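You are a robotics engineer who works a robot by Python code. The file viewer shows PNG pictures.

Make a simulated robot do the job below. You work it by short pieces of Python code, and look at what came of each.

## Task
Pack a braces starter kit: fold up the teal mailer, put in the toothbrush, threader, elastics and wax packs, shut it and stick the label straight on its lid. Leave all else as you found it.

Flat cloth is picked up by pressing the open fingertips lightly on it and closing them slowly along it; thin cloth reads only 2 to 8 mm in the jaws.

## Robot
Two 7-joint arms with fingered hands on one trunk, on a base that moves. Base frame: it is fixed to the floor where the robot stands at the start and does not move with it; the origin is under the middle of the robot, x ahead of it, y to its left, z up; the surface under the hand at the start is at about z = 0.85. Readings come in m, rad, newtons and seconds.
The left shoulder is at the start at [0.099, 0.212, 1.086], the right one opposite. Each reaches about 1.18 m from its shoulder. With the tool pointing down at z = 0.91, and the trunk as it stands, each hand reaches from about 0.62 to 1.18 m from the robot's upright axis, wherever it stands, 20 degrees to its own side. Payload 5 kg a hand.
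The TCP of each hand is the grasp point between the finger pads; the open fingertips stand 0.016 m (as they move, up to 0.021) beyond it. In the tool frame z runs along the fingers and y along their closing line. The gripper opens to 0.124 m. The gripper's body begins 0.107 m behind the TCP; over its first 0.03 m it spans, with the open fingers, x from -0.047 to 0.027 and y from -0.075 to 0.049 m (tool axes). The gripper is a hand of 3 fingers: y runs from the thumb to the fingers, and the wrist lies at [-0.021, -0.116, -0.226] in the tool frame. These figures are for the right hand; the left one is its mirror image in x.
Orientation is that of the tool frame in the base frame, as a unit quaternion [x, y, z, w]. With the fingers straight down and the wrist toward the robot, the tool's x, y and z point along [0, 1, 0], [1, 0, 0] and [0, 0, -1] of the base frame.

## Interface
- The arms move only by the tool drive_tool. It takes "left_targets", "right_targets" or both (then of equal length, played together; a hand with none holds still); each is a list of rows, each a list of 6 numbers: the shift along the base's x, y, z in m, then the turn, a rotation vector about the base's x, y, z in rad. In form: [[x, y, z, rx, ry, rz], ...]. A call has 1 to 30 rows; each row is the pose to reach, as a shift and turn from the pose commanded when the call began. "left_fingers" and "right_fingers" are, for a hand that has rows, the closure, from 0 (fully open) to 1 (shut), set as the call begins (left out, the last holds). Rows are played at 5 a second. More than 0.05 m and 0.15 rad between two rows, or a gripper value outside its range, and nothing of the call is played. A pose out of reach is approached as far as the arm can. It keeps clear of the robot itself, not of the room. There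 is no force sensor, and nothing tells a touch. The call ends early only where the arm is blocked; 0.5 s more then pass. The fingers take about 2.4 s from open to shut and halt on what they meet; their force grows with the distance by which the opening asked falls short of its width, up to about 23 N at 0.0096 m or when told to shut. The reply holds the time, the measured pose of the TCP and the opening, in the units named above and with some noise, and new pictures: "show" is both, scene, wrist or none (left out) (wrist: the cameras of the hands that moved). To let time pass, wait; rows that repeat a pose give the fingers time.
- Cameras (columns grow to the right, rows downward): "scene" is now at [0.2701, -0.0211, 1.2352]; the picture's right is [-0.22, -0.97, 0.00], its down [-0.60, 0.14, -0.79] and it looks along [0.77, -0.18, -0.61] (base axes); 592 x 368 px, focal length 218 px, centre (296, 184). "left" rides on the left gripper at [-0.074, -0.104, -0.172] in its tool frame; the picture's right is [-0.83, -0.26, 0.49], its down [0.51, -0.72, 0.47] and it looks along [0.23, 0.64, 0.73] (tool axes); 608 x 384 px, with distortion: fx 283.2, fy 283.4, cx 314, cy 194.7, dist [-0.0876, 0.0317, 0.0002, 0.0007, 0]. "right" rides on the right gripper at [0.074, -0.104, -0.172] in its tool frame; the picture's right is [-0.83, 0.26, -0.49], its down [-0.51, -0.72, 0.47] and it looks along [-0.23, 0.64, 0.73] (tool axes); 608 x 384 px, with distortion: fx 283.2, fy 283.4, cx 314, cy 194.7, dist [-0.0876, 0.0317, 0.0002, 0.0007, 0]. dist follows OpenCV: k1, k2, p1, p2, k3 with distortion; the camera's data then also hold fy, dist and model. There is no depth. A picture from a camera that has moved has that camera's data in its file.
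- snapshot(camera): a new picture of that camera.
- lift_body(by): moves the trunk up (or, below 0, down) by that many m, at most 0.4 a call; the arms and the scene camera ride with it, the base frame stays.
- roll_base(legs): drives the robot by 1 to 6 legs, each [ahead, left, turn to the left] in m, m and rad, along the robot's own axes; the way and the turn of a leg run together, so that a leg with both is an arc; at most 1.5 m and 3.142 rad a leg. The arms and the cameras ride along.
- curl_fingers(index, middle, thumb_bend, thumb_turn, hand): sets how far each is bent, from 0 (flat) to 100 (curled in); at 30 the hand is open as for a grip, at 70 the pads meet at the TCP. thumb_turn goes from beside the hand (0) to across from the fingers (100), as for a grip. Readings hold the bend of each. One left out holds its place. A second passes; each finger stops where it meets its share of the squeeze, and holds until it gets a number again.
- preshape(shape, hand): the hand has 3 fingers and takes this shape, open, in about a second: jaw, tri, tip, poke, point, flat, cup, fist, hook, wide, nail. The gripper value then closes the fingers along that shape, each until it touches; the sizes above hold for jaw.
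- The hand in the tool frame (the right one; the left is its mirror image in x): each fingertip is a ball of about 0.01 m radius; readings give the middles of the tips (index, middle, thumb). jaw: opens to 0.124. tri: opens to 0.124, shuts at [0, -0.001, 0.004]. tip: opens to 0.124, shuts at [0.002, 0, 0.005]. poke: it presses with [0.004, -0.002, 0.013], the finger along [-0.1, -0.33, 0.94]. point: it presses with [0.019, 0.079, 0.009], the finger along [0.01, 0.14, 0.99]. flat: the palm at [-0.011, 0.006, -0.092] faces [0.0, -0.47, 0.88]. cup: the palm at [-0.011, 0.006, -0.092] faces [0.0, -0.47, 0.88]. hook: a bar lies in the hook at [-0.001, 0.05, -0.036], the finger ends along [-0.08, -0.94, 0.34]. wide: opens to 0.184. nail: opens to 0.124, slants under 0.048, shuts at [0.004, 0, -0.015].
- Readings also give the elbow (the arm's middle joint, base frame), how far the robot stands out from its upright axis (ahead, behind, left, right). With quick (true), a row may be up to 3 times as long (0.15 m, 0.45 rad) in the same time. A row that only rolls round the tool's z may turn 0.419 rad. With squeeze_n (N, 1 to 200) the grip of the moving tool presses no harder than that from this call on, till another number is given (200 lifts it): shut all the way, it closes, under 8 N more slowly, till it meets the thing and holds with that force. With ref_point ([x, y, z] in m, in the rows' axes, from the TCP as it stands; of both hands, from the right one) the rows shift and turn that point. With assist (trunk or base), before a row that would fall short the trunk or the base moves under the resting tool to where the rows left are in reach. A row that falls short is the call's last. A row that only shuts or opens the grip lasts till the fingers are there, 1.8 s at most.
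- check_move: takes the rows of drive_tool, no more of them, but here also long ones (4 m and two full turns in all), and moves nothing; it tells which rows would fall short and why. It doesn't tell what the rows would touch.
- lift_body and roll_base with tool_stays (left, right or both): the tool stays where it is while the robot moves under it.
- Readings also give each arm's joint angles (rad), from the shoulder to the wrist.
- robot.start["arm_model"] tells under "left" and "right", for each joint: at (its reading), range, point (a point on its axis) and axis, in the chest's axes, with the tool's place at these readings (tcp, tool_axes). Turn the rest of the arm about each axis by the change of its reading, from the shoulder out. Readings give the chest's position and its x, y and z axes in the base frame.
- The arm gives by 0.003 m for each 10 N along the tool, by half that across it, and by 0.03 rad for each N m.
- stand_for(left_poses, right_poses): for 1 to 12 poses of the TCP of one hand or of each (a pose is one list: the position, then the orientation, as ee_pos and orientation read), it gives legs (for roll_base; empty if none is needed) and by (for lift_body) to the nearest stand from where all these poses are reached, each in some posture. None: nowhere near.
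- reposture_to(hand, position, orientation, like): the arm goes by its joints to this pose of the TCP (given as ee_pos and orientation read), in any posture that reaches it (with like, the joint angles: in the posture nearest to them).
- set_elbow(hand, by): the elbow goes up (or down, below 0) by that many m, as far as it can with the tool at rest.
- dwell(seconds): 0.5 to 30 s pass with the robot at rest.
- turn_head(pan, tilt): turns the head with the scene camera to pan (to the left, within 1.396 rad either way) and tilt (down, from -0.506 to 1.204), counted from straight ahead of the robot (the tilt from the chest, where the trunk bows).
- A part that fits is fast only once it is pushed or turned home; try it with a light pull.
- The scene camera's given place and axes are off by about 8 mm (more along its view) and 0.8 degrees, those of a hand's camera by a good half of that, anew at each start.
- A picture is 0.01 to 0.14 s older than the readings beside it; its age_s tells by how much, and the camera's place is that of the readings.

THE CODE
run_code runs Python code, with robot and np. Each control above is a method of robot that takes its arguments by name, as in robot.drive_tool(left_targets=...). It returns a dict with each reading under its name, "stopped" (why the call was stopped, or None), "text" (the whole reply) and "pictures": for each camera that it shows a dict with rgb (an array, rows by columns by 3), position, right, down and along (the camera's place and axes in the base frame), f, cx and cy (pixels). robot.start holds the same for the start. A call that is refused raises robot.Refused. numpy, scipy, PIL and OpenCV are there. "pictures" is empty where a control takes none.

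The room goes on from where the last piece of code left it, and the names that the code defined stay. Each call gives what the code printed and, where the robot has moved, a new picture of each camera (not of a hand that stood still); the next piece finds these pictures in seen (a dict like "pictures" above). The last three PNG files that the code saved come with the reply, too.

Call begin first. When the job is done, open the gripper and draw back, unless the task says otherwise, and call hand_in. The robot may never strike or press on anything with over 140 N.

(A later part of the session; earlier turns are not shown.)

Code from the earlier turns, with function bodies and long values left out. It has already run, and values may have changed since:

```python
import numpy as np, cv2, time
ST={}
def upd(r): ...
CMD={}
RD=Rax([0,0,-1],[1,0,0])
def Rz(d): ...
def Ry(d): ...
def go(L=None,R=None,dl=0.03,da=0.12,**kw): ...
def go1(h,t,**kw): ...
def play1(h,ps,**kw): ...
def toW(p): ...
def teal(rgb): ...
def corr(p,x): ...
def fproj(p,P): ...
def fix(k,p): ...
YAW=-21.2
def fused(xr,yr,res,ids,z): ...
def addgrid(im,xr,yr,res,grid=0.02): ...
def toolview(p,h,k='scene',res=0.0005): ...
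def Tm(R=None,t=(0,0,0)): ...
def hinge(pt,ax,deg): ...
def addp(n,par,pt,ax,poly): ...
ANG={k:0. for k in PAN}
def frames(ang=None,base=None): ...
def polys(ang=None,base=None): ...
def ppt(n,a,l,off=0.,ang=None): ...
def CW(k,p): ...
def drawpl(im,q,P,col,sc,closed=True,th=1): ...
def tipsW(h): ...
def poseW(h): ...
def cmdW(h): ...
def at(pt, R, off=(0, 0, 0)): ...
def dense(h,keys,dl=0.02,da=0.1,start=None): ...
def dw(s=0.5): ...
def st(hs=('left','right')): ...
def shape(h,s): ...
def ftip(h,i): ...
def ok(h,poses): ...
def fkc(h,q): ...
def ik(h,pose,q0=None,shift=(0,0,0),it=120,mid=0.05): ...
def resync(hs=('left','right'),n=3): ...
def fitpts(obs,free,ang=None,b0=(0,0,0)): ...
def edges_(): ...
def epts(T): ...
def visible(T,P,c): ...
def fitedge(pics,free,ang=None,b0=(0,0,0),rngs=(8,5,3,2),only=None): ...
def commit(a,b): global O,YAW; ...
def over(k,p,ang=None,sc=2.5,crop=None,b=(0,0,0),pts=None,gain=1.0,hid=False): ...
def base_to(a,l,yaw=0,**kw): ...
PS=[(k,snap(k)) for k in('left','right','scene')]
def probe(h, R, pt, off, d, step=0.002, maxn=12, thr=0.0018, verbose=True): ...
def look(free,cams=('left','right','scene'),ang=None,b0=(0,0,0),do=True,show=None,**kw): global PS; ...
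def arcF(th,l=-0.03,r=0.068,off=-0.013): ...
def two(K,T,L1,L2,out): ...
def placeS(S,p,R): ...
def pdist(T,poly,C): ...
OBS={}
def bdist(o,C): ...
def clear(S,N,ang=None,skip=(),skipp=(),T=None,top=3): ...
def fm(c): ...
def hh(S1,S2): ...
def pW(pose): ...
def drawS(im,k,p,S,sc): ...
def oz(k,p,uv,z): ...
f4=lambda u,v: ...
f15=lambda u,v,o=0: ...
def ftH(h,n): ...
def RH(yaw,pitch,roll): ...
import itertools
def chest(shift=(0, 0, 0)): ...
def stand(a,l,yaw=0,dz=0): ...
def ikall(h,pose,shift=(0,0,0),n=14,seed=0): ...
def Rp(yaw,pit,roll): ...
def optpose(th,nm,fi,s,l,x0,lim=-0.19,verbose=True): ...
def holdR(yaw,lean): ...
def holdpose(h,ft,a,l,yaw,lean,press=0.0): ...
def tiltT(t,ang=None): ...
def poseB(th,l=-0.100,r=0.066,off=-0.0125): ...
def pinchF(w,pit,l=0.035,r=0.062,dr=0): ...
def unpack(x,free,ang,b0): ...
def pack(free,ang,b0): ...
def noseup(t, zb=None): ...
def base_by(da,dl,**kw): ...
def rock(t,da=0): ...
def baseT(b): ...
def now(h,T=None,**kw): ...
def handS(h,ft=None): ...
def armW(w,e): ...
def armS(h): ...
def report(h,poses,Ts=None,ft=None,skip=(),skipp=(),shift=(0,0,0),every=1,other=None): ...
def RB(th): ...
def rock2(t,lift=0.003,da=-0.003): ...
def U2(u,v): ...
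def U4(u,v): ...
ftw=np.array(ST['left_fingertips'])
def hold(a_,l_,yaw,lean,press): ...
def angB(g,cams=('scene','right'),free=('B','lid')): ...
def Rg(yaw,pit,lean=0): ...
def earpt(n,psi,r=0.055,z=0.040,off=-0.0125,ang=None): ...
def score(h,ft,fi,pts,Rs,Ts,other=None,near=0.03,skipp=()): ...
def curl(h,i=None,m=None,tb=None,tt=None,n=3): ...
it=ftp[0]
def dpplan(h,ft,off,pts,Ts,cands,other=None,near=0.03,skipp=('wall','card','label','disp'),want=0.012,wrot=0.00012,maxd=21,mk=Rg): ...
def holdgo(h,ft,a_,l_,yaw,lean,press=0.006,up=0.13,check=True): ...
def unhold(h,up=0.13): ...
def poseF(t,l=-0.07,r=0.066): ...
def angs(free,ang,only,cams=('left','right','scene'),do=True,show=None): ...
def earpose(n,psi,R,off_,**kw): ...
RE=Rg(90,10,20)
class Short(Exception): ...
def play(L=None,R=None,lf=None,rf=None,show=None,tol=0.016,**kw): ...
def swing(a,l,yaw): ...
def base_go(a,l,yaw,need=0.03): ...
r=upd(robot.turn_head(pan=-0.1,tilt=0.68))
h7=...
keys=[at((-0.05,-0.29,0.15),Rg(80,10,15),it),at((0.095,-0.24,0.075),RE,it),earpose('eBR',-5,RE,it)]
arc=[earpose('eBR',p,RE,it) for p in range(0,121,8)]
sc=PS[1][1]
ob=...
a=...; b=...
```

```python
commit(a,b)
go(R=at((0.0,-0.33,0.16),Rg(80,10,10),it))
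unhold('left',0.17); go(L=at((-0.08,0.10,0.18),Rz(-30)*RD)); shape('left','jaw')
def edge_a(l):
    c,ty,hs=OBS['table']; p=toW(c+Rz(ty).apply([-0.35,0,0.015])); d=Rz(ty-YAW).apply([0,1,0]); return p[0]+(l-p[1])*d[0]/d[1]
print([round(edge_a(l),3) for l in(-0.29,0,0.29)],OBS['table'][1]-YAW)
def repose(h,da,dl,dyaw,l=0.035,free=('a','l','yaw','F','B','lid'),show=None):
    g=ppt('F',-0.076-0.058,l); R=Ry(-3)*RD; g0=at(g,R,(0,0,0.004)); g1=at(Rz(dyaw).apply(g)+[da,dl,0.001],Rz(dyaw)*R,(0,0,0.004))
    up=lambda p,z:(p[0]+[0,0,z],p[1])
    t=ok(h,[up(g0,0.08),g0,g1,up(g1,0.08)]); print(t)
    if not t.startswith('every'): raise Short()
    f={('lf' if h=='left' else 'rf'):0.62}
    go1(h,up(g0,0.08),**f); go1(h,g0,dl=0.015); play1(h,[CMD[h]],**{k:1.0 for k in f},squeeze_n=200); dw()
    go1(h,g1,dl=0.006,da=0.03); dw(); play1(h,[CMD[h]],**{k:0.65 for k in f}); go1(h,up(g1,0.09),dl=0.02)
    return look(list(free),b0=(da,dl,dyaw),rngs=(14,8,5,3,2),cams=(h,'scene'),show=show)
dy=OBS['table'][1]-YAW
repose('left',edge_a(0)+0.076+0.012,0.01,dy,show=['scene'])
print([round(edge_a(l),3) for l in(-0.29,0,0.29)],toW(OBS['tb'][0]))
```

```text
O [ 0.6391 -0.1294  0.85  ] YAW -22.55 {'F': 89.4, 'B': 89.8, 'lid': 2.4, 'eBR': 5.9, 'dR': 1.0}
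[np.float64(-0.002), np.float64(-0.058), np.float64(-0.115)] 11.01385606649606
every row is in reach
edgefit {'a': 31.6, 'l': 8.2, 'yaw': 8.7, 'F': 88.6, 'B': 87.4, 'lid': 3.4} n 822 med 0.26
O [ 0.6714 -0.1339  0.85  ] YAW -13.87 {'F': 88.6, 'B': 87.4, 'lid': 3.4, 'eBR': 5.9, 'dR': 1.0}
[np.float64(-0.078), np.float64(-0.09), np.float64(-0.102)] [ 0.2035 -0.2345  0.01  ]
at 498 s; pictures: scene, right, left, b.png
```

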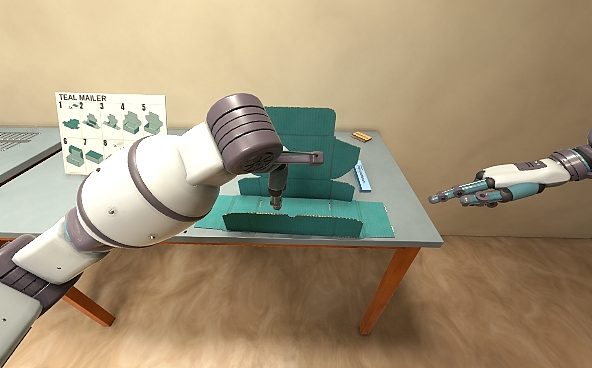

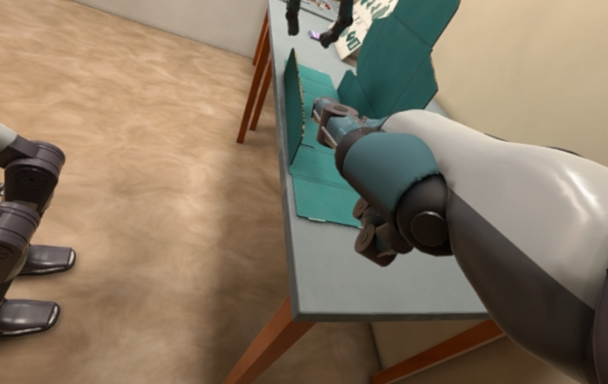

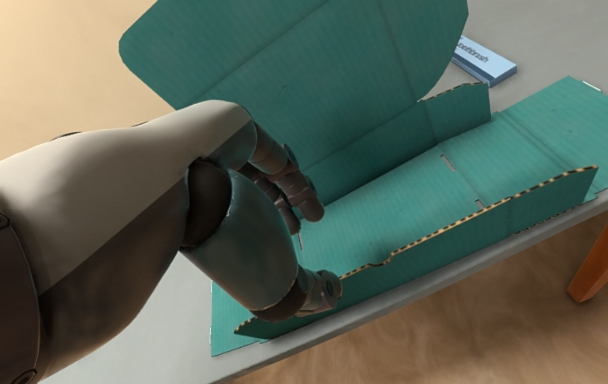

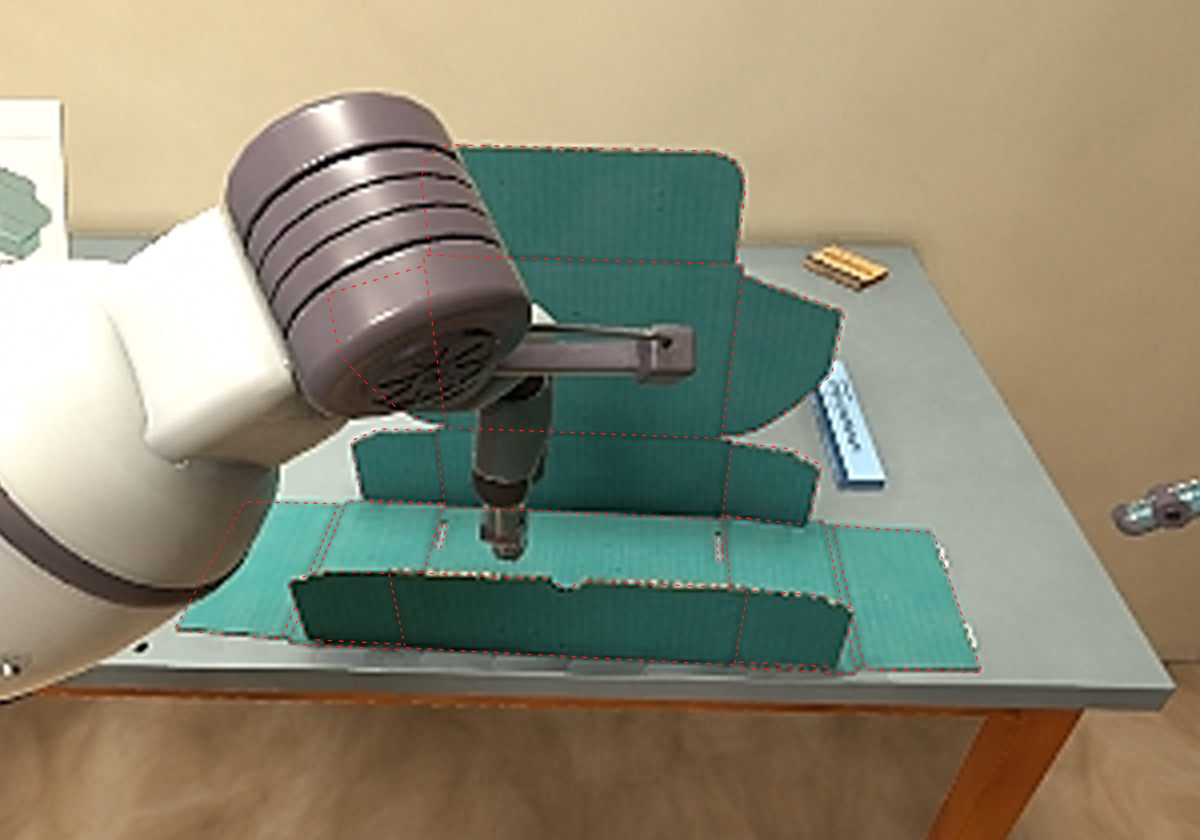

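```python
def brace(h,l,press=0.007,c=0.3,a_=-0.001):
    f='lf' if h=='left' else 'rf'
    keys=[at((a_-0.012,l,0.15),RD),at((a_-0.004,l,0.026),RD)]; t=ok(h,keys); print(t)
    if not t.startswith('every'): raise Short()
    play1(h,dense(h,keys[:1],dl=0.025),**{f:0.55}); play1(h,dense(h,keys[1:],dl=0.02))
    go1(h,at((a_,l,0.024),RD)); play1(h,[CMD[h]]*2,**{f:c}); dw()
    go1(h,at((a_,l,0.0185-press),RD),dl=0.004); dw(); st([h])
brace('left',-0.03)
a,b=look(['a','l','yaw','F','B','lid','eBR'],show=['left','scene'],cams=('left','scene','right'))
```

```text
every row is in reach
left W [ 0.0006 -0.0303  0.0182] err mm [ 1.6 -0.3  6.7] rot [-0.  -0.4  0.1] gap 0.0882 bend [42.0, 42.0, 41.0, 99.0] 
   tips [[0.0541, -0.04, 0.0137], [0.0538, -0.0142, 0.014], [-0.0535, -0.0306, 0.0131]] 
   q [1.491, 0.379, -1.131, 1.911, 0.503, -1.6, 1.042] elb [-0.32  0.37  0.11]
edgefit {'a': 1.9, 'l': -0.4, 'yaw': 0.4, 'F': 88.2, 'B': 79.9, 'lid': 4.4, 'eBR': 11.7} n 926 med 0.28
O [ 0.6731 -0.1348  0.85  ] YAW -13.46 {'F': 88.2, 'B': 79.9, 'lid': 4.4, 'eBR': 11.7, 'dR': 1.0}
at 505 s; pictures: scene, left, a.png, b.png
```

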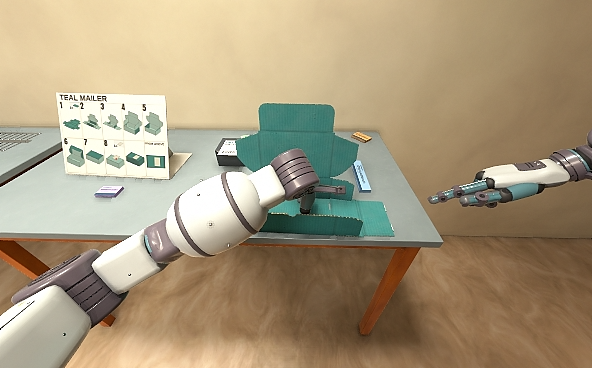

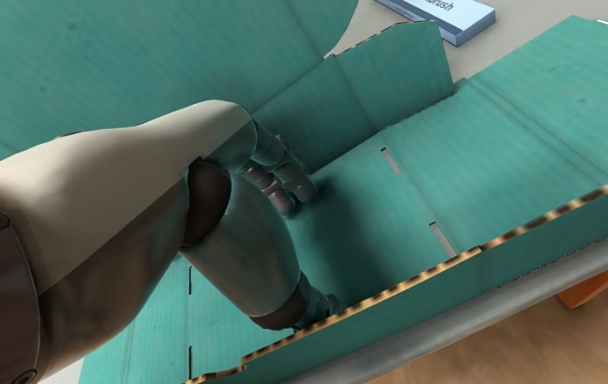

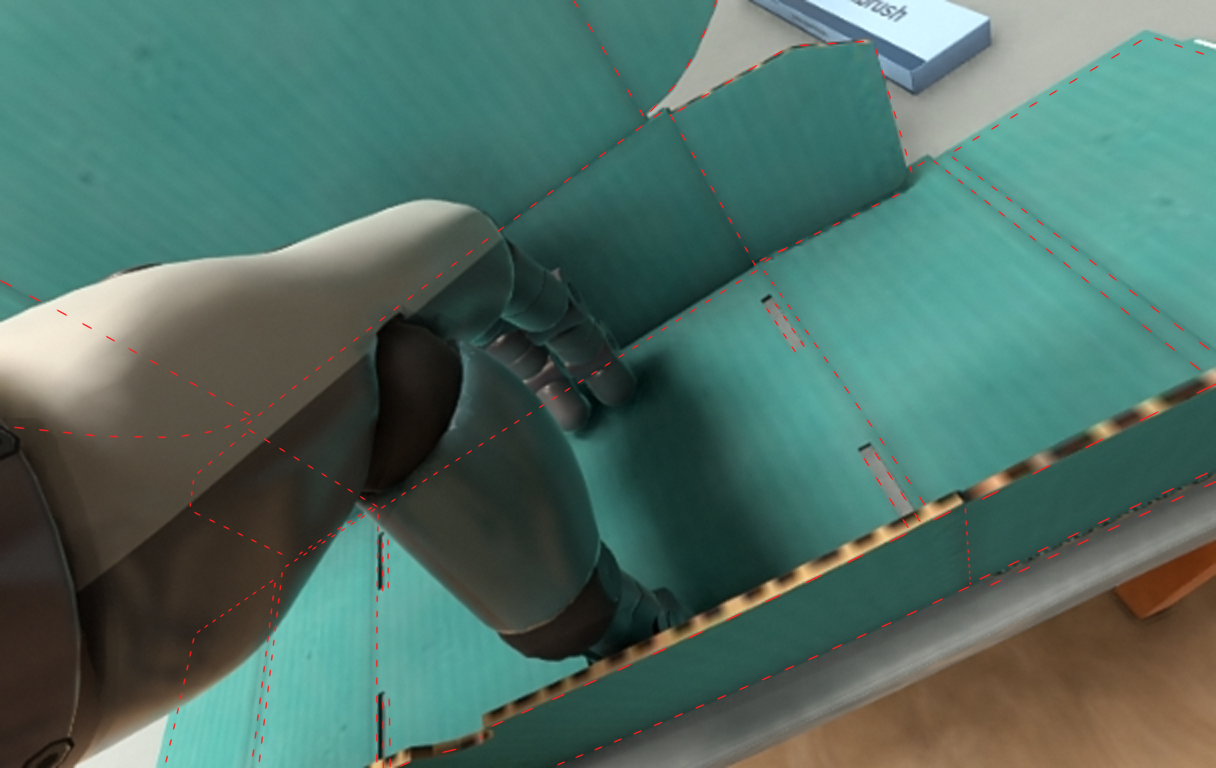

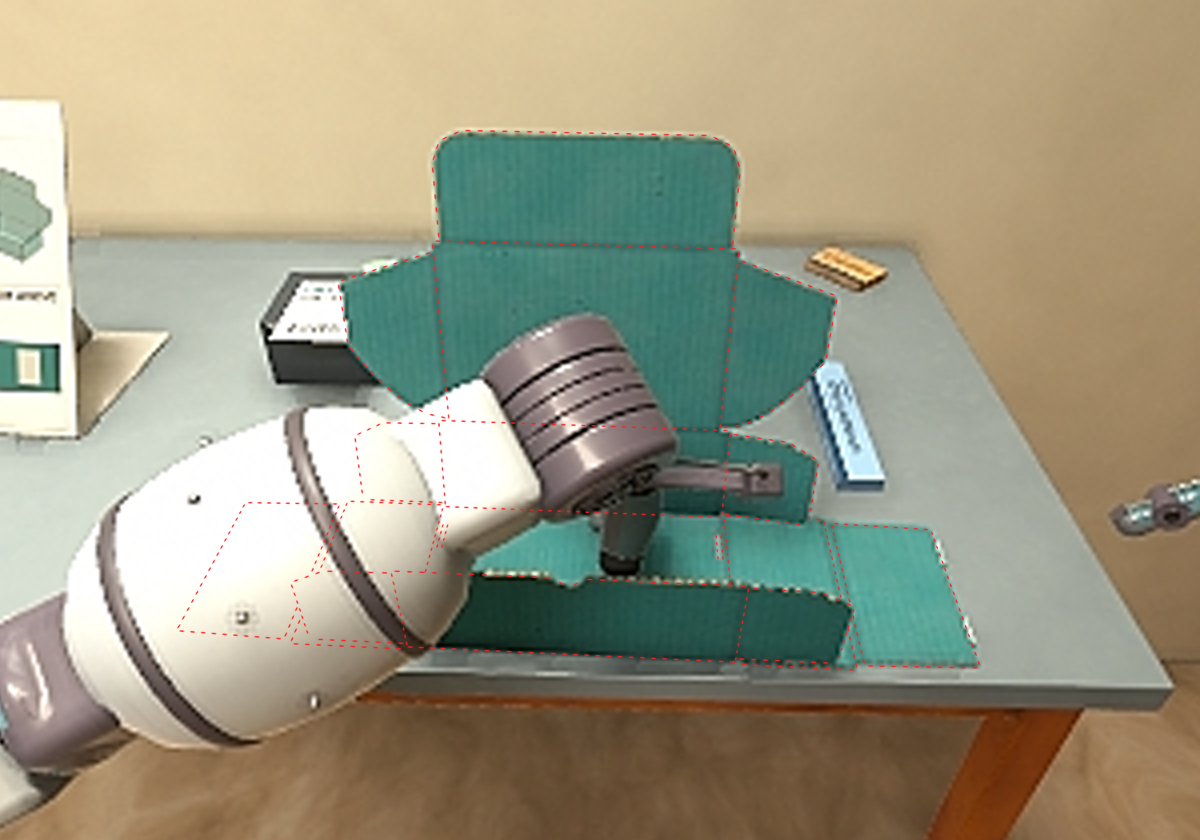

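```python
kw=dict(r=0.057,z=0.034)
keys=[at((0.0,-0.30,0.14),Rg(80,10,15),it),at((0.10,-0.245,0.075),RE,it),earpose('eBR',0,RE,it,**kw)]
arcp=lambda p: earpose('eBR',p,RE,it,**kw)
SL=placeS(handS('left')[0],*poseW('left'))
report('right',keys,frames(),other=SL); report('right',[arcp(p) for p in(40,90,125)],[frames({'eBR':p}) for p in(40,90,125)],other=SL,skip=('idxT',))
print(ok('right',keys+[arcp(60),arcp(120)]))
play(R=dense('right',keys,dl=0.025)); play(R=[arcp(p) for p in range(7,71,7)]); dw(); st(['right'])
a,b=look(['a','l','yaw','B','eBR'],ang={'eBR':62},show=['left'],cams=('left','scene'),do=False,rngs=(14,8,5,3,2))
```

```text
0 ik 0.000 mg 0.39 [ 1.1  1.1 -0.4  1.5  2.  -1.6 -0.9] IR/idxT:130 table/mid:132 dR/idxT:138 hh 199
1 ik 0.000 mg 0.33 [ 1.7  0.9 -1.1  0.9  2.2 -1.7 -1.3] tb/idxT:48 eBR/idxT:51 table/mid:64 hh 188
2 ik 0.000 mg 0.44 [ 1.6  0.8 -1.1  1.   2.1 -1.6 -1.2] tb/mid:2 eBR/idxT:12 table/mid:22 hh 119
0 ik 0.000 mg 0.35 [ 1.4  0.8 -0.7  1.2  1.9 -1.7 -1.1] eBR/idx:7 tb/mid:11 table/mid:29 hh 108
1 ik 0.000 mg 0.41 [ 1.4  0.8 -0.7  1.4  1.9 -1.6 -1. ] eBR/idx:8 SR/mid:31 spR/mid:31 hh 73
2 ik 0.000 mg 0.44 [ 1.4  0.8 -0.7  1.4  1.9 -1.6 -0.9] eBR/idx:6 dR/palm:7 SR/mid:30 hh 40
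every row is in reach
right W [ 0.0417 -0.2489  0.0075] err mm [ 0.6  0.5 -0.7] rot [ 0.1  0.2 -0.2] gap 0.0478 bend [8.0, 100.0, 34.0, 19.0] 
   tips [[0.0297, -0.1469, 0.0513], [0.0788, -0.2685, 0.0658], [0.0144, -0.1933, 0.0903]] 
   q [1.34, 0.803, -0.651, 1.309, 1.89, -1.644, -0.977] elb [-0.28 -0.54  0.14]
edgefit {'a': -1.0, 'l': 0.3, 'yaw': 0.2, 'B': 81.5, 'eBR': 73.4} n 563 med 0.27
at 512 s; pictures: scene, right, a.png
```

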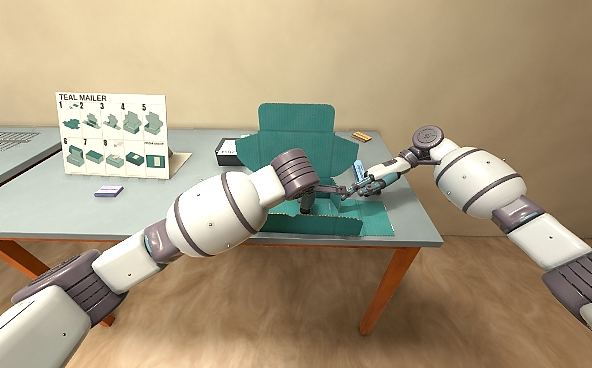

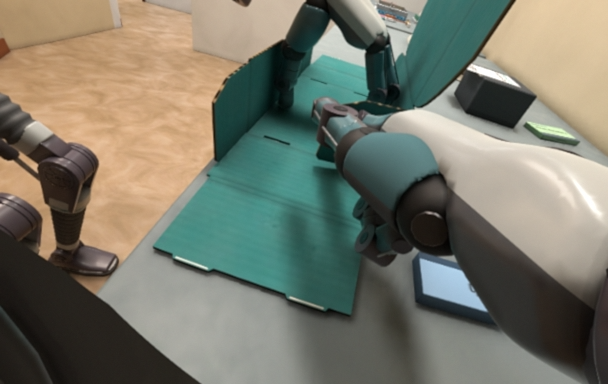

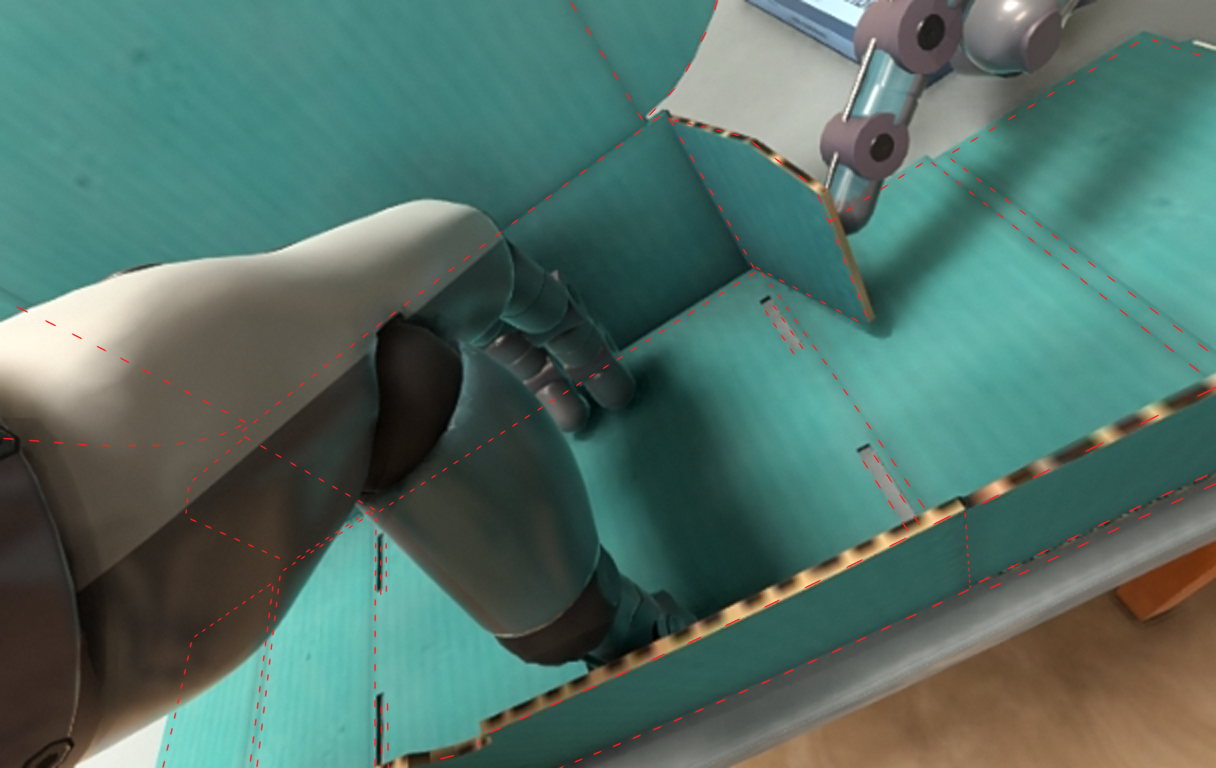

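```python
def earcycle(h,n,arcf,start,peak,back,cam,wait=1.0,guess=None):
    play1(h,[arcf(p) for p in list(np.arange(start,peak,7))+[peak]]); dw(wait)
    wl='B' if n[1]=='B' else 'F'
    angs([n],{n:peak},[n],cams=(cam,),do=False)
    play1(h,[arcf(p) for p in list(np.arange(peak-8,back,-8))+[back]]); dw()
    return angs([n],{n:guess or peak-38},[n],cams=(cam,),show=[cam])[n]
ANG['B']=81
e=earcycle('right','eBR',arcp,77,124,62,'left')
```

```text
edgefit {'eBR': 114.8} n 18 med 0.26
edgefit {'eBR': 82.5} n 23 med 0.97
at 517 s; pictures: scene, right, a.png
```

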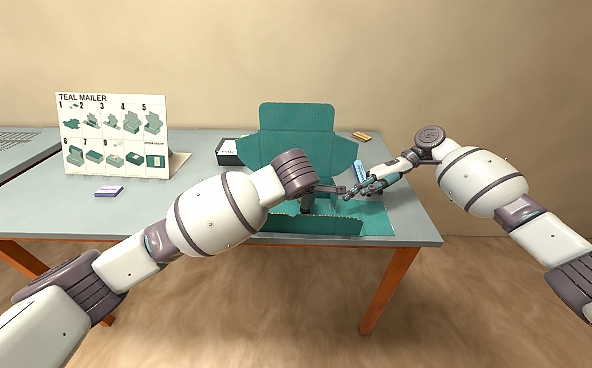

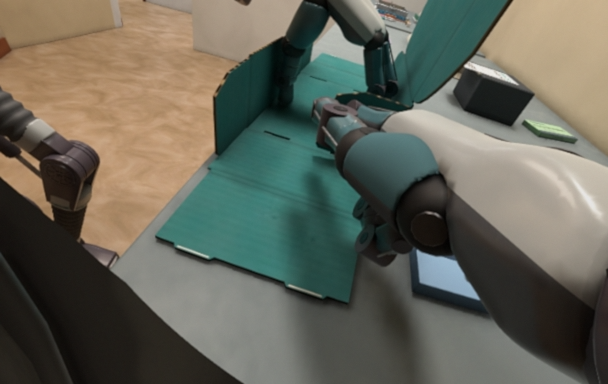

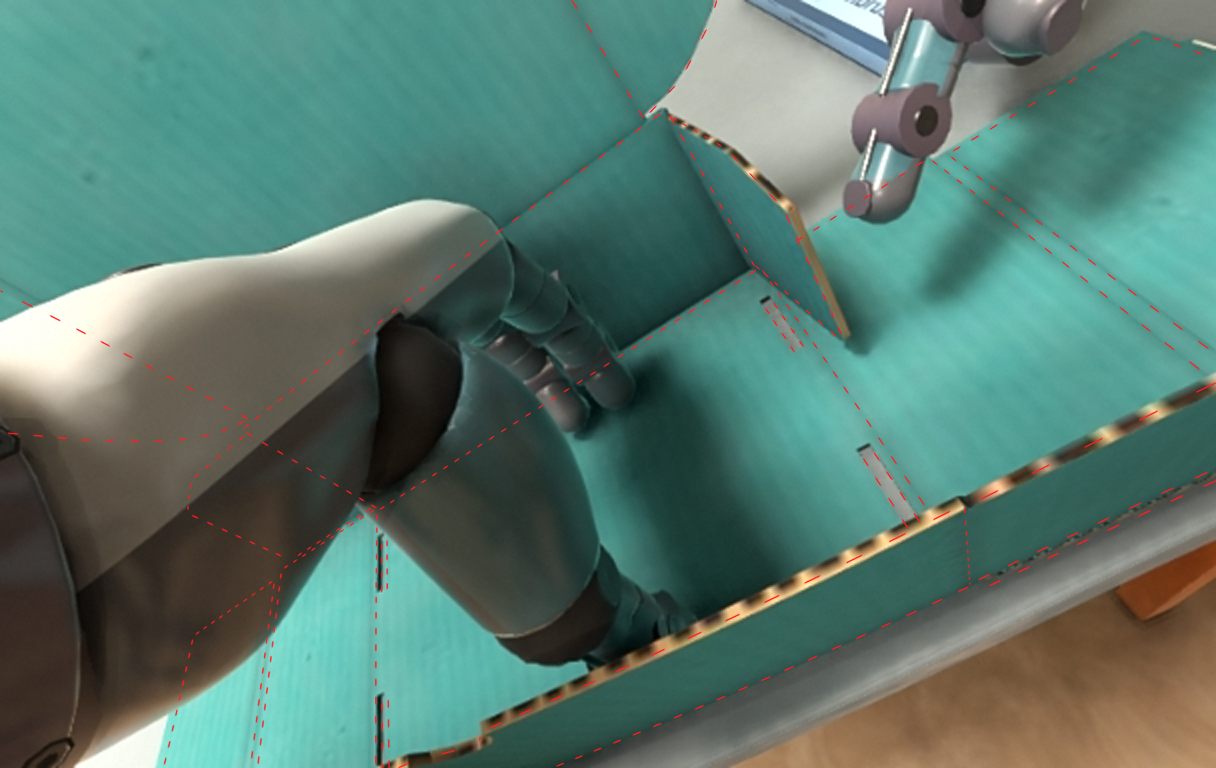

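```python
e=earcycle('right','eBR',arcp,69,124,62,'left',wait=3.0,guess=89)
```

```text
edgefit {'eBR': 130.3} n 7 med 0.31
edgefit {'eBR': 82.9} n 23 med 0.73
at 525 s; pictures: scene, a.png
```

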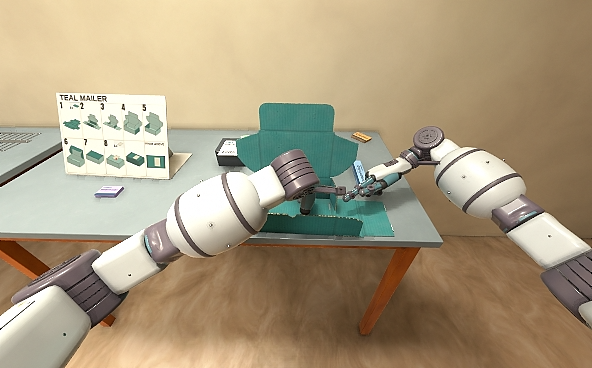

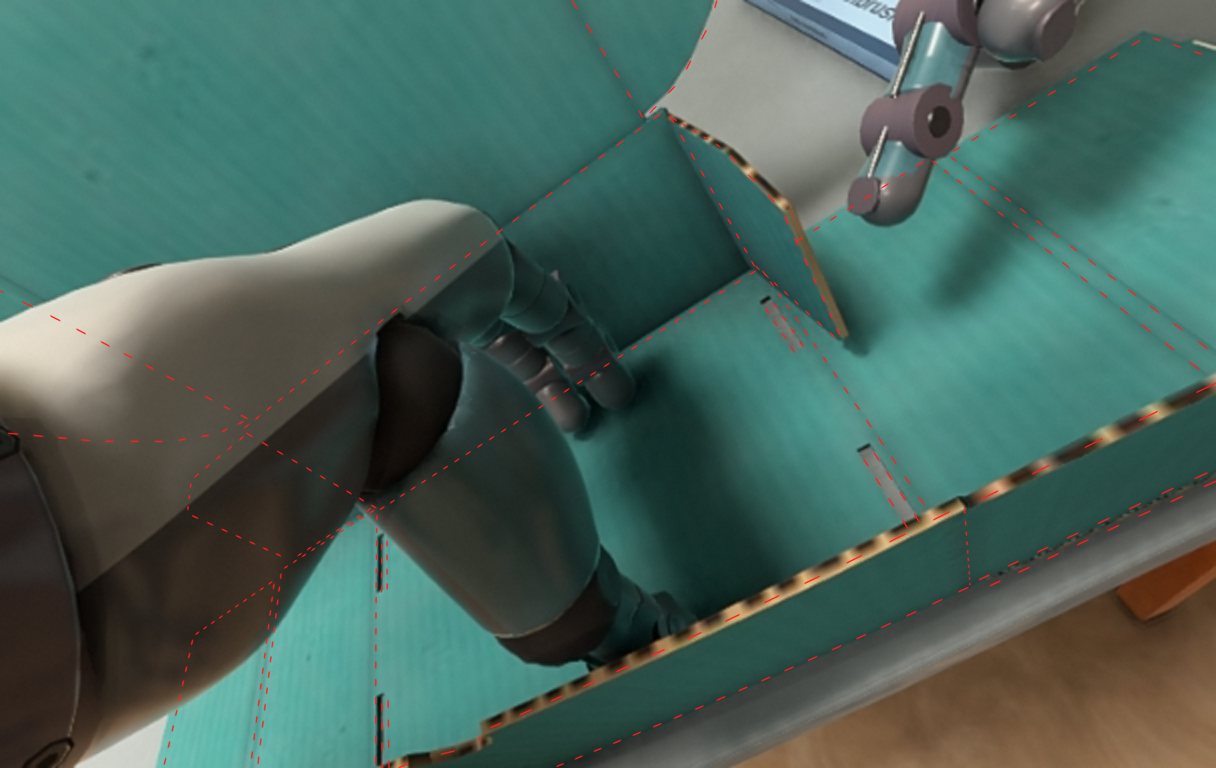

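```python
print(ST['right_fingertips'],ST['right_bend'])
curl('right',i=14,n=1); dw(); print(ST['right_fingertips'],ST['right_bend']); it=ftip('right',0)
e=earcycle('right','eBR',arcp,69,133,66,'left',wait=1.0,guess=89); print(ST['right_fingertips'])
```

```text
[[0.0449, 0.1098, -0.0261], [-0.0139, -0.0088, -0.0699], [0.0506, 0.0692, -0.0579]] [2.0, 100.0, 34.0, 19.0]
[[0.0139, 0.1002, -0.0115], [-0.0139, -0.0088, -0.0699], [0.0506, 0.0692, -0.0579]] [12.0, 100.0, 34.0, 19.0]
edgefit {'eBR': 136.0} n 21 med 0.48
edgefit {'eBR': 93.6} n 16 med 0.27
[[0.0121, 0.1014, -0.012], [-0.0143, -0.0094, -0.0689], [0.0506, 0.0692, -0.0579]]
at 534 s; pictures: scene, right, a.png
```

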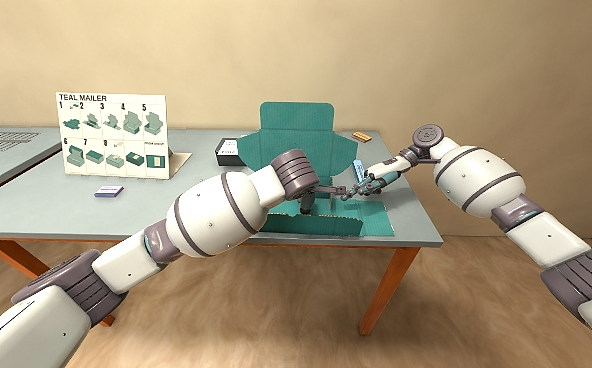

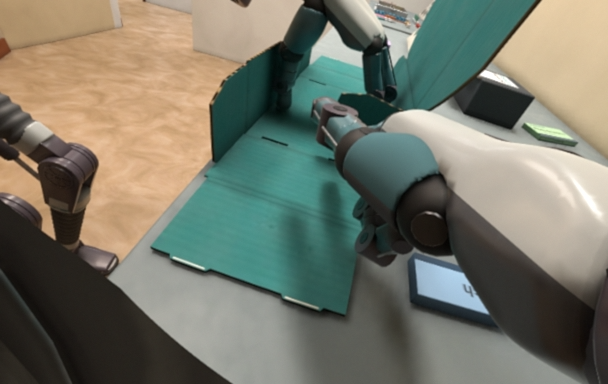

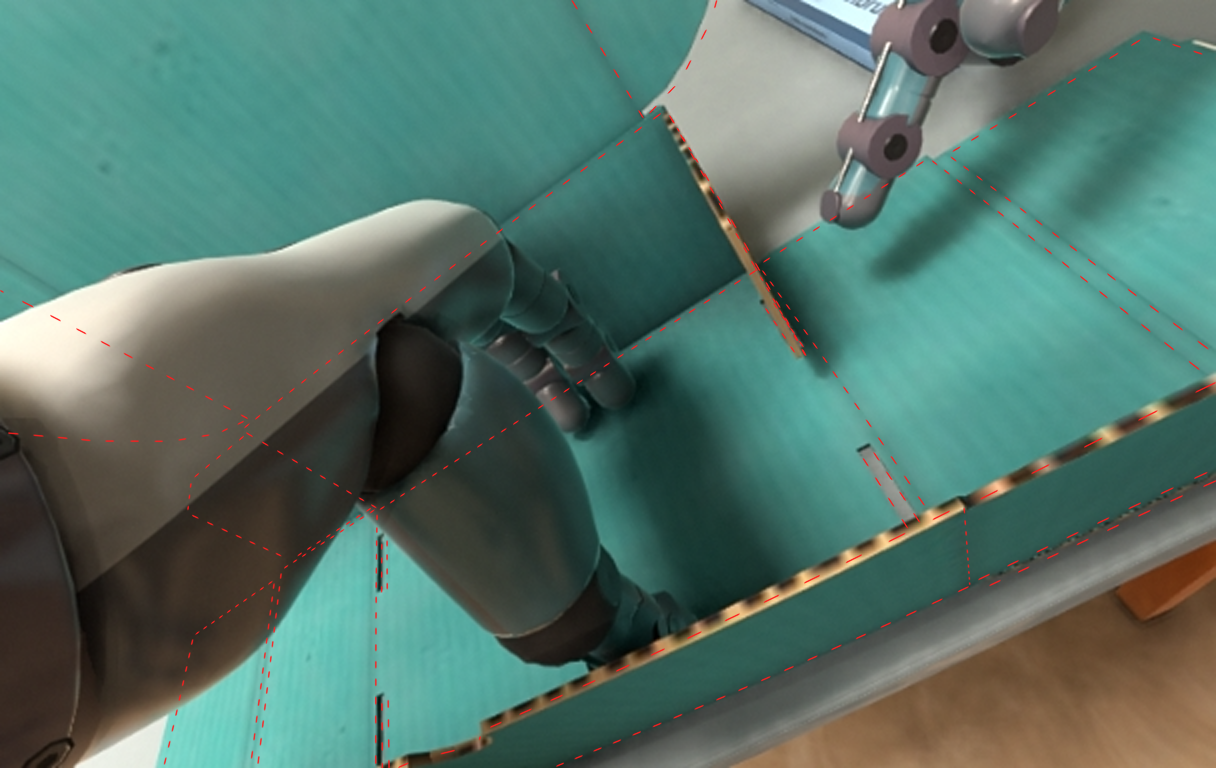

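```python
ANG['eBR']=93
p,R=cmdW('left'); go(L=at(p+[0,0,0.011],R),dl=0.004); go(L=at(p+[-0.006,0,0.011],R),dl=0.003); go(L=at(p+[-0.006,0,0],R),dl=0.004); dw()
a,b=look(['a','l','yaw','F','B','eBR'],cams=('left','scene'))
RF=Rg(88,10,-20); it=ftip('right',0)
arcf=lambda p: earpose('eFR',p,RF,it,**kw)
keys=[at((0.02,-0.22,0.08),RE,it),at((-0.06,-0.25,0.11),Rg(88,10,0),it),at((-0.105,-0.225,0.07),RF,it),arcf(-8)]
SL=placeS(handS('left')[0],*poseW('left'))
report('right',dense('right',keys,dl=0.04),frames(),other=SL,every=2); report('right',[arcf(p) for p in(40,90,130)],[frames({'eFR':p}) for p in(40,90,130)],other=SL,skip=('idxT',))
print(ok('right',keys+[arcf(60),arcf(130)]))
```

```text
edgefit {'a': -2.9, 'l': -1.0, 'yaw': -0.1, 'F': 88.0, 'B': 78.2, 'eBR': 93.6} n 573 med 0.3
O [ 0.67   -0.1351  0.85  ] YAW -13.6 {'F': 88.0, 'B': 78.2, 'lid': 4.4, 'eBR': 93.6, 'dR': 1.0}
0 ik 0.000 mg 0.35 [ 1.3  0.8 -0.7  1.3  1.9 -1.7 -1. ] tb/mid:41 SR/idxT:41 IR/mid:43 hh 116
2 ik 0.000 mg 0.35 [ 1.4  1.  -0.7  1.3  2.  -1.7 -1. ] IR/idxT:66 spR/idxT:67 SR/idxT:68 hh 161
4 ik 0.000 mg 0.55 [ 1.2  1.1 -0.6  1.6  2.  -1.5 -1. ] eFR/idxT:67 IR/idxT:82 table/idxT:85 hh 158
6 ik 0.000 mg 0.68 [ 1.   1.3 -0.5  1.8  2.1 -1.2 -1.1] eFR/idxT:64 IR/idxT:97 table/idxT:100 hh 146
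8 ik 0.000 mg 0.52 [ 0.9  1.5 -0.5  2.   2.1 -0.9 -1.2] eFR/idxT:41 IR/idxT:77 table/idxT:80 hh 142
10 ik 0.000 mg 0.38 [ 0.8  1.6 -0.6  2.1  2.1 -0.6 -1.4] eFR/idxT:32 IR/idxT:63 table/idxT:64 hh 144
12 ik 0.000 mg 0.37 [ 0.8  1.4 -0.5  2.1  1.8 -0.6 -1.1] eFR/idxT:8 SR/idxT:27 table/idxT:27 hh 127
0 ik 0.000 mg 0.48 [ 0.8  1.2 -0.4  2.   1.7 -0.8 -1.1] eFR/idx:8 SR/idx:30 table/idx:33 hh 119
1 ik 0.000 mg 0.53 [ 0.9  1.1 -0.5  2.   1.6 -0.9 -1. ] eFR/idx:9 eBR/idx:31 SR/idx:31 hh 86
2 ik 0.000 mg 0.49 [ 1.   1.1 -0.5  2.   1.5 -0.9 -0.9] F/thbT:-4 eFR/thbT:-4 eBR/idx:30 hh 48
every row is in reach
at 537 s; pictures: scene, left
```

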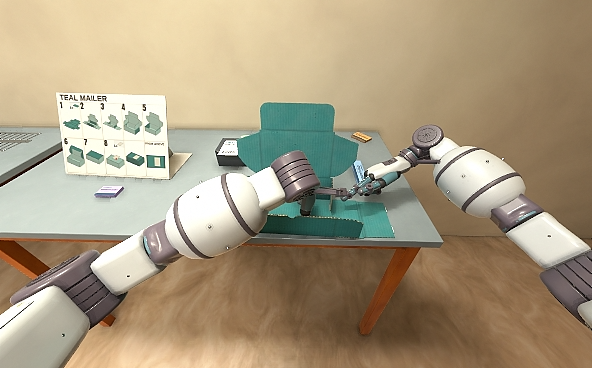

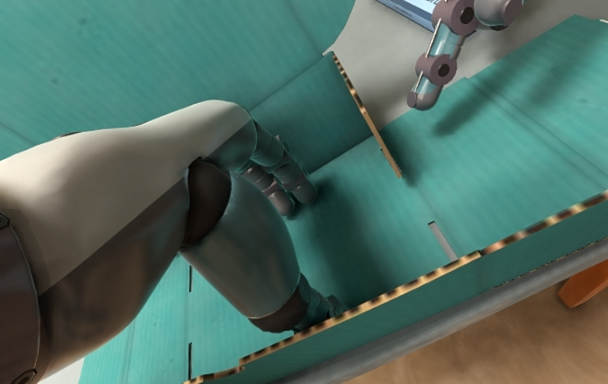

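```python
ftp=np.array(ST['right_fingertips']); psis=np.array([0,30,60,90,110,132])
cands=list(itertools.product(range(70,101,10),(-30,-20,-10,0,10),(-30,-20,-10,0)))
path,cl=dpplan('right',ftp,it,[earpt('eFR',p,**kw) for p in psis],[frames({'eFR':p}) for p in psis],cands,SL,want=0.012,maxd=15); print(path,cl)
def mkarc(n,psis,path,off_,mirror=False,**kw):
    P=np.array(path,float)
    def f(p):
        y,pi,le=[np.interp(p,psis,P[:,i]) for i in range(3)]
        return earpose(n,p,Rg(-y,pi,-le) if mirror else Rg(y,pi,le),off_,**kw)
    return f
pathF=path; arcf=mkarc('eFR',psis,path,it,**kw)
keys[2]=at((-0.105,-0.225,0.07),Rg(*path[0]),it); keys[3]=arcf(-8)
print(ok('right',keys+[arcf(60),arcf(130)]))
play(R=dense('right',keys,dl=0.025)); play(R=[arcf(p) for p in range(0,71,7)]); dw(); st(['right'])
a,b=look(['a','l','yaw','F','eFR'],ang={'eFR':66},show=['left'],cams=('left','scene'),do=False,rngs=(14,8,5,3,2))
```

```text
[(100, 10, -30), (100, 10, -30), (100, 10, -30), (100, 10, -30), (100, 10, -20), (100, 10, -10)] [12, 21, 28, 27, 24, 10]
every row is in reach
right W [ 0.0076 -0.2455  0.0149] err mm [ 2.1 -1.  -0.4] rot [-0.1 -0.1 -0.1] gap 0.0539 bend [13.0, 100.0, 34.0, 19.0] 
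   tips [[-0.0222, -0.1519, 0.038], [-0.0106, -0.2697, 0.0791], [-0.0751, -0.1951, 0.0512]] 
   q [0.878, 1.131, -0.44, 1.934, 1.754, -0.887, -1.382] elb [-0.42 -0.66  0.16]
edgefit {'a': 0.6, 'l': 1.1, 'yaw': -0.2, 'F': 87.2, 'eFR': 67.7} n 564 med 0.26
at 544 s; pictures: scene, right, a.png
```

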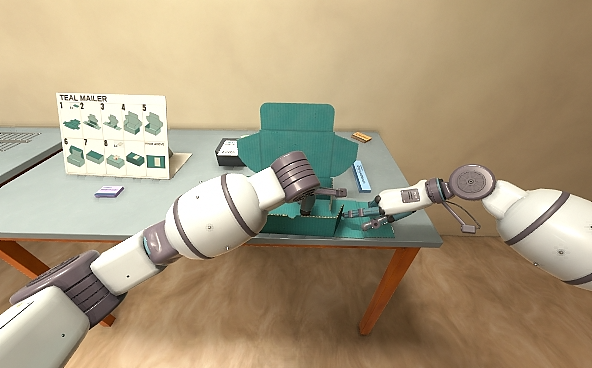

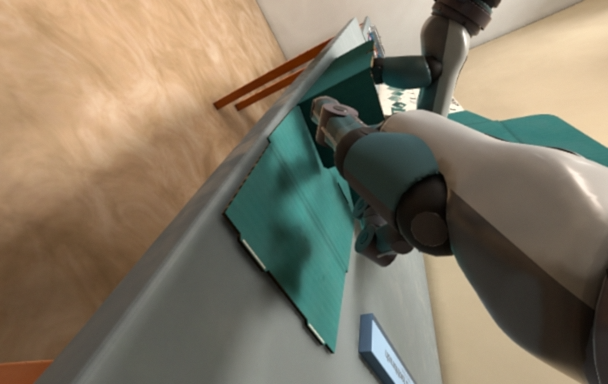

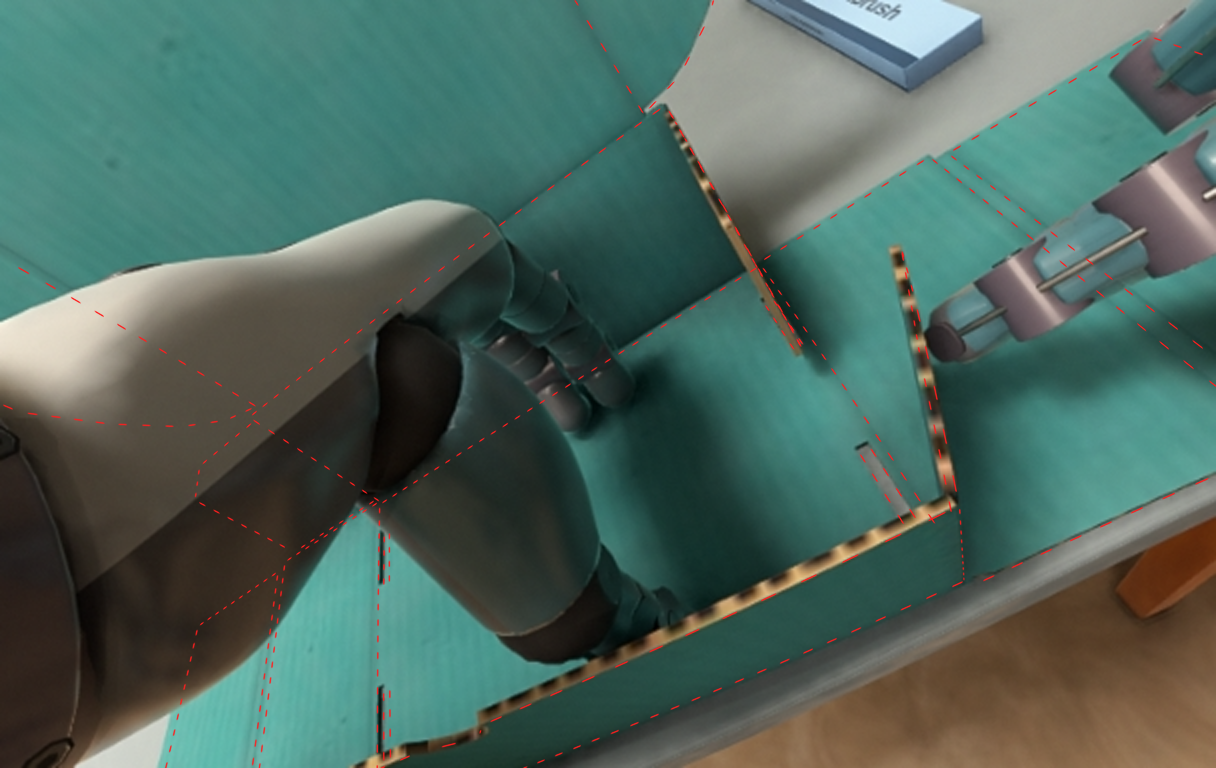

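```python
e=earcycle('right','eFR',arcf,77,130,64,'left',wait=1.0,guess=84); print(ST['right_fingertips'])
if e<87: e=earcycle('right','eFR',arcf,71,130,66,'left',wait=1.0,guess=89); print(ST['right_fingertips'])
```

```text
edgefit {'eFR': 124.4} n 20 med 0.45
edgefit {'eFR': 83.7} n 17 med 0.46
[[0.007, 0.0984, -0.0112], [-0.0143, -0.0094, -0.0689], [0.0506, 0.0692, -0.0579]]
edgefit {'eFR': 125.0} n 21 med 0.59
edgefit {'eFR': 92.1} n 18 med 0.43
[[0.0067, 0.0978, -0.0113], [-0.0143, -0.0094, -0.0689], [0.0506, 0.0692, -0.0579]]
at 556 s; pictures: scene, right, a.png
```

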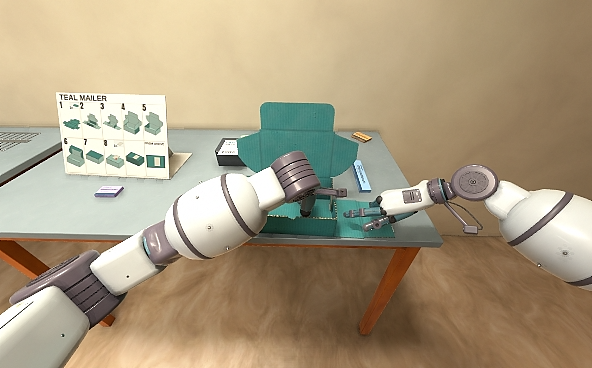

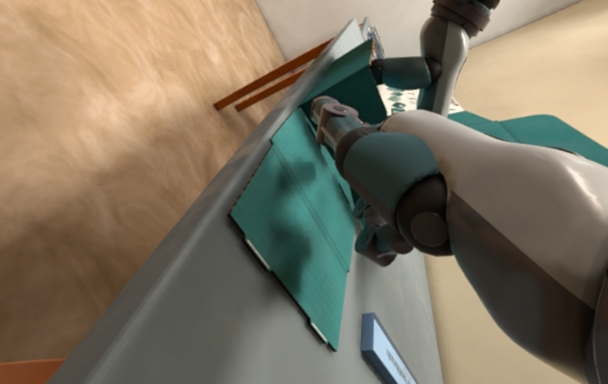

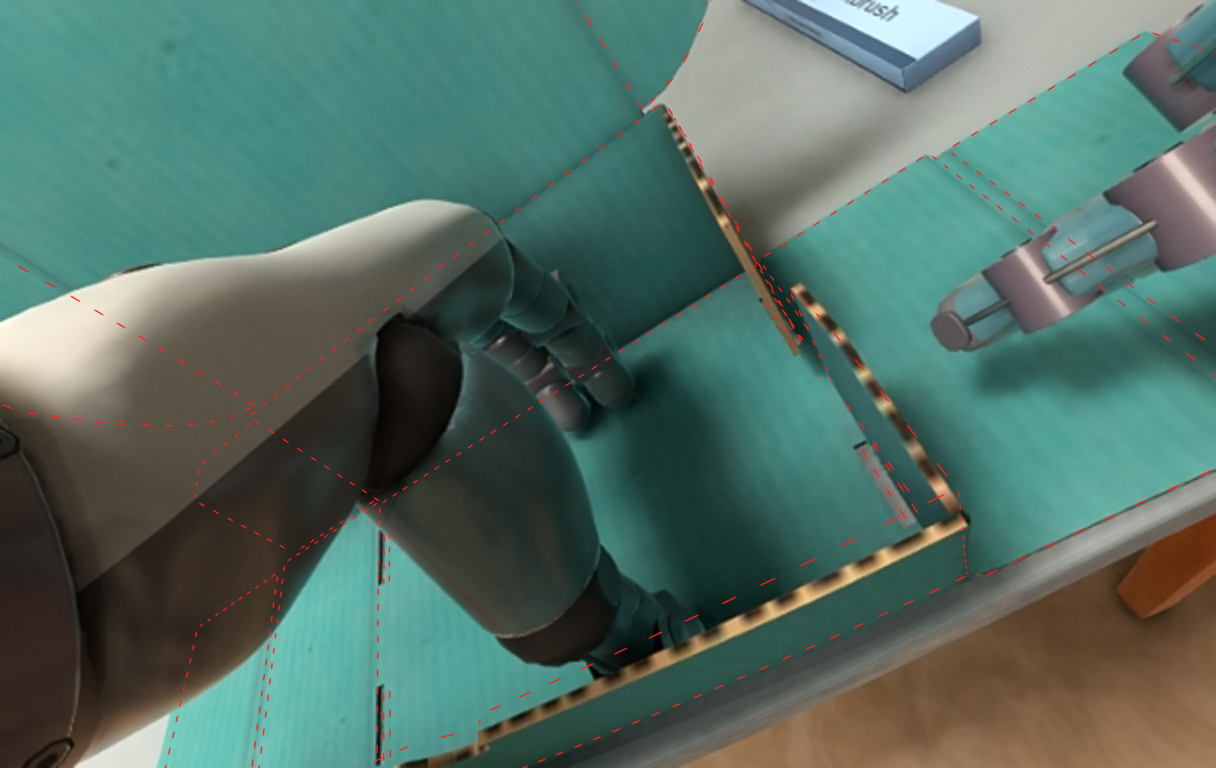

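```python
ANG.update(eFR=92,F=84)
p,R=cmdW('right'); play(R=dense('right',[at((-0.04,-0.22,0.09),Rg(100,10,-25),it),at((-0.16,-0.30,0.2),Rg(65,10,0),it)],dl=0.025))
def unbrace(h):
    f='lf' if h=='left' else 'rf'; p,R=cmdW(h)
    go1(h,at((p[0],p[1],0.025),R),dl=0.005); play1(h,[CMD[h]]*2,**{f:0.55}); go1(h,at((p[0]-0.004,p[1],0.10),R),dl=0.02); go1(h,at((p[0]-0.02,p[1],0.17),R))
unbrace('left')
go(L=at((-0.18,0.28,0.22),Rz(-50)*RD))
shape('right','jaw'); shape('left','flat'); curl('left',i=12,m=100,n=3); curl('left',m=100,n=1); dw(); print(ST['left_bend'],ST['left_fingertips'])
go(R=at((-0.18,-0.30,0.22),Rz(40)*RD))
w=OBS['card']; OBS['wax']=(np.array([0.895,0.505,0.858]),-5,np.array([0.03,0.04,0.008]))
itL=ftip('left',0); REL=Rg(-90,10,-20)
SD=stand(-0.68,0.12,-15)
report('left',[at((0.10,0.245,0.075),REL,itL),earpose('eBL',-8,REL,itL,**kw),earpose('eBL',60,REL,itL,**kw)],frames(),shift=SD,skip=('idxT',))
print(swing(-0.68,0.12,-15))
```

```text
[13.0, 91.0, 34.0, 18.0] [[-0.0133, 0.1019, -0.0134], [0.0132, -0.0228, -0.0486], [-0.0516, 0.0691, -0.057]]
0 ik 0.000 mg 0.35 [ 1.4  1.  -0.7  1.2  2.  -1.7 -1.1] card/wrist:-54 eBL/idx:55 table/mid:65 
1 ik 0.000 mg 0.44 [ 1.4  0.9 -0.7  1.2  2.  -1.6 -1. ] card/arm:-6 eBL/idx:10 table/mid:20 
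2 ik 0.000 mg 0.53 [ 1.3  1.  -0.7  1.5  2.  -1.5 -0.9] eBL/idx:23 IL/mid:30 card/wrist:33 
(np.float64(0.12145060010729956), 'F', np.str_('midT'), 'right')
at 576 s; pictures: scene, right, left
```

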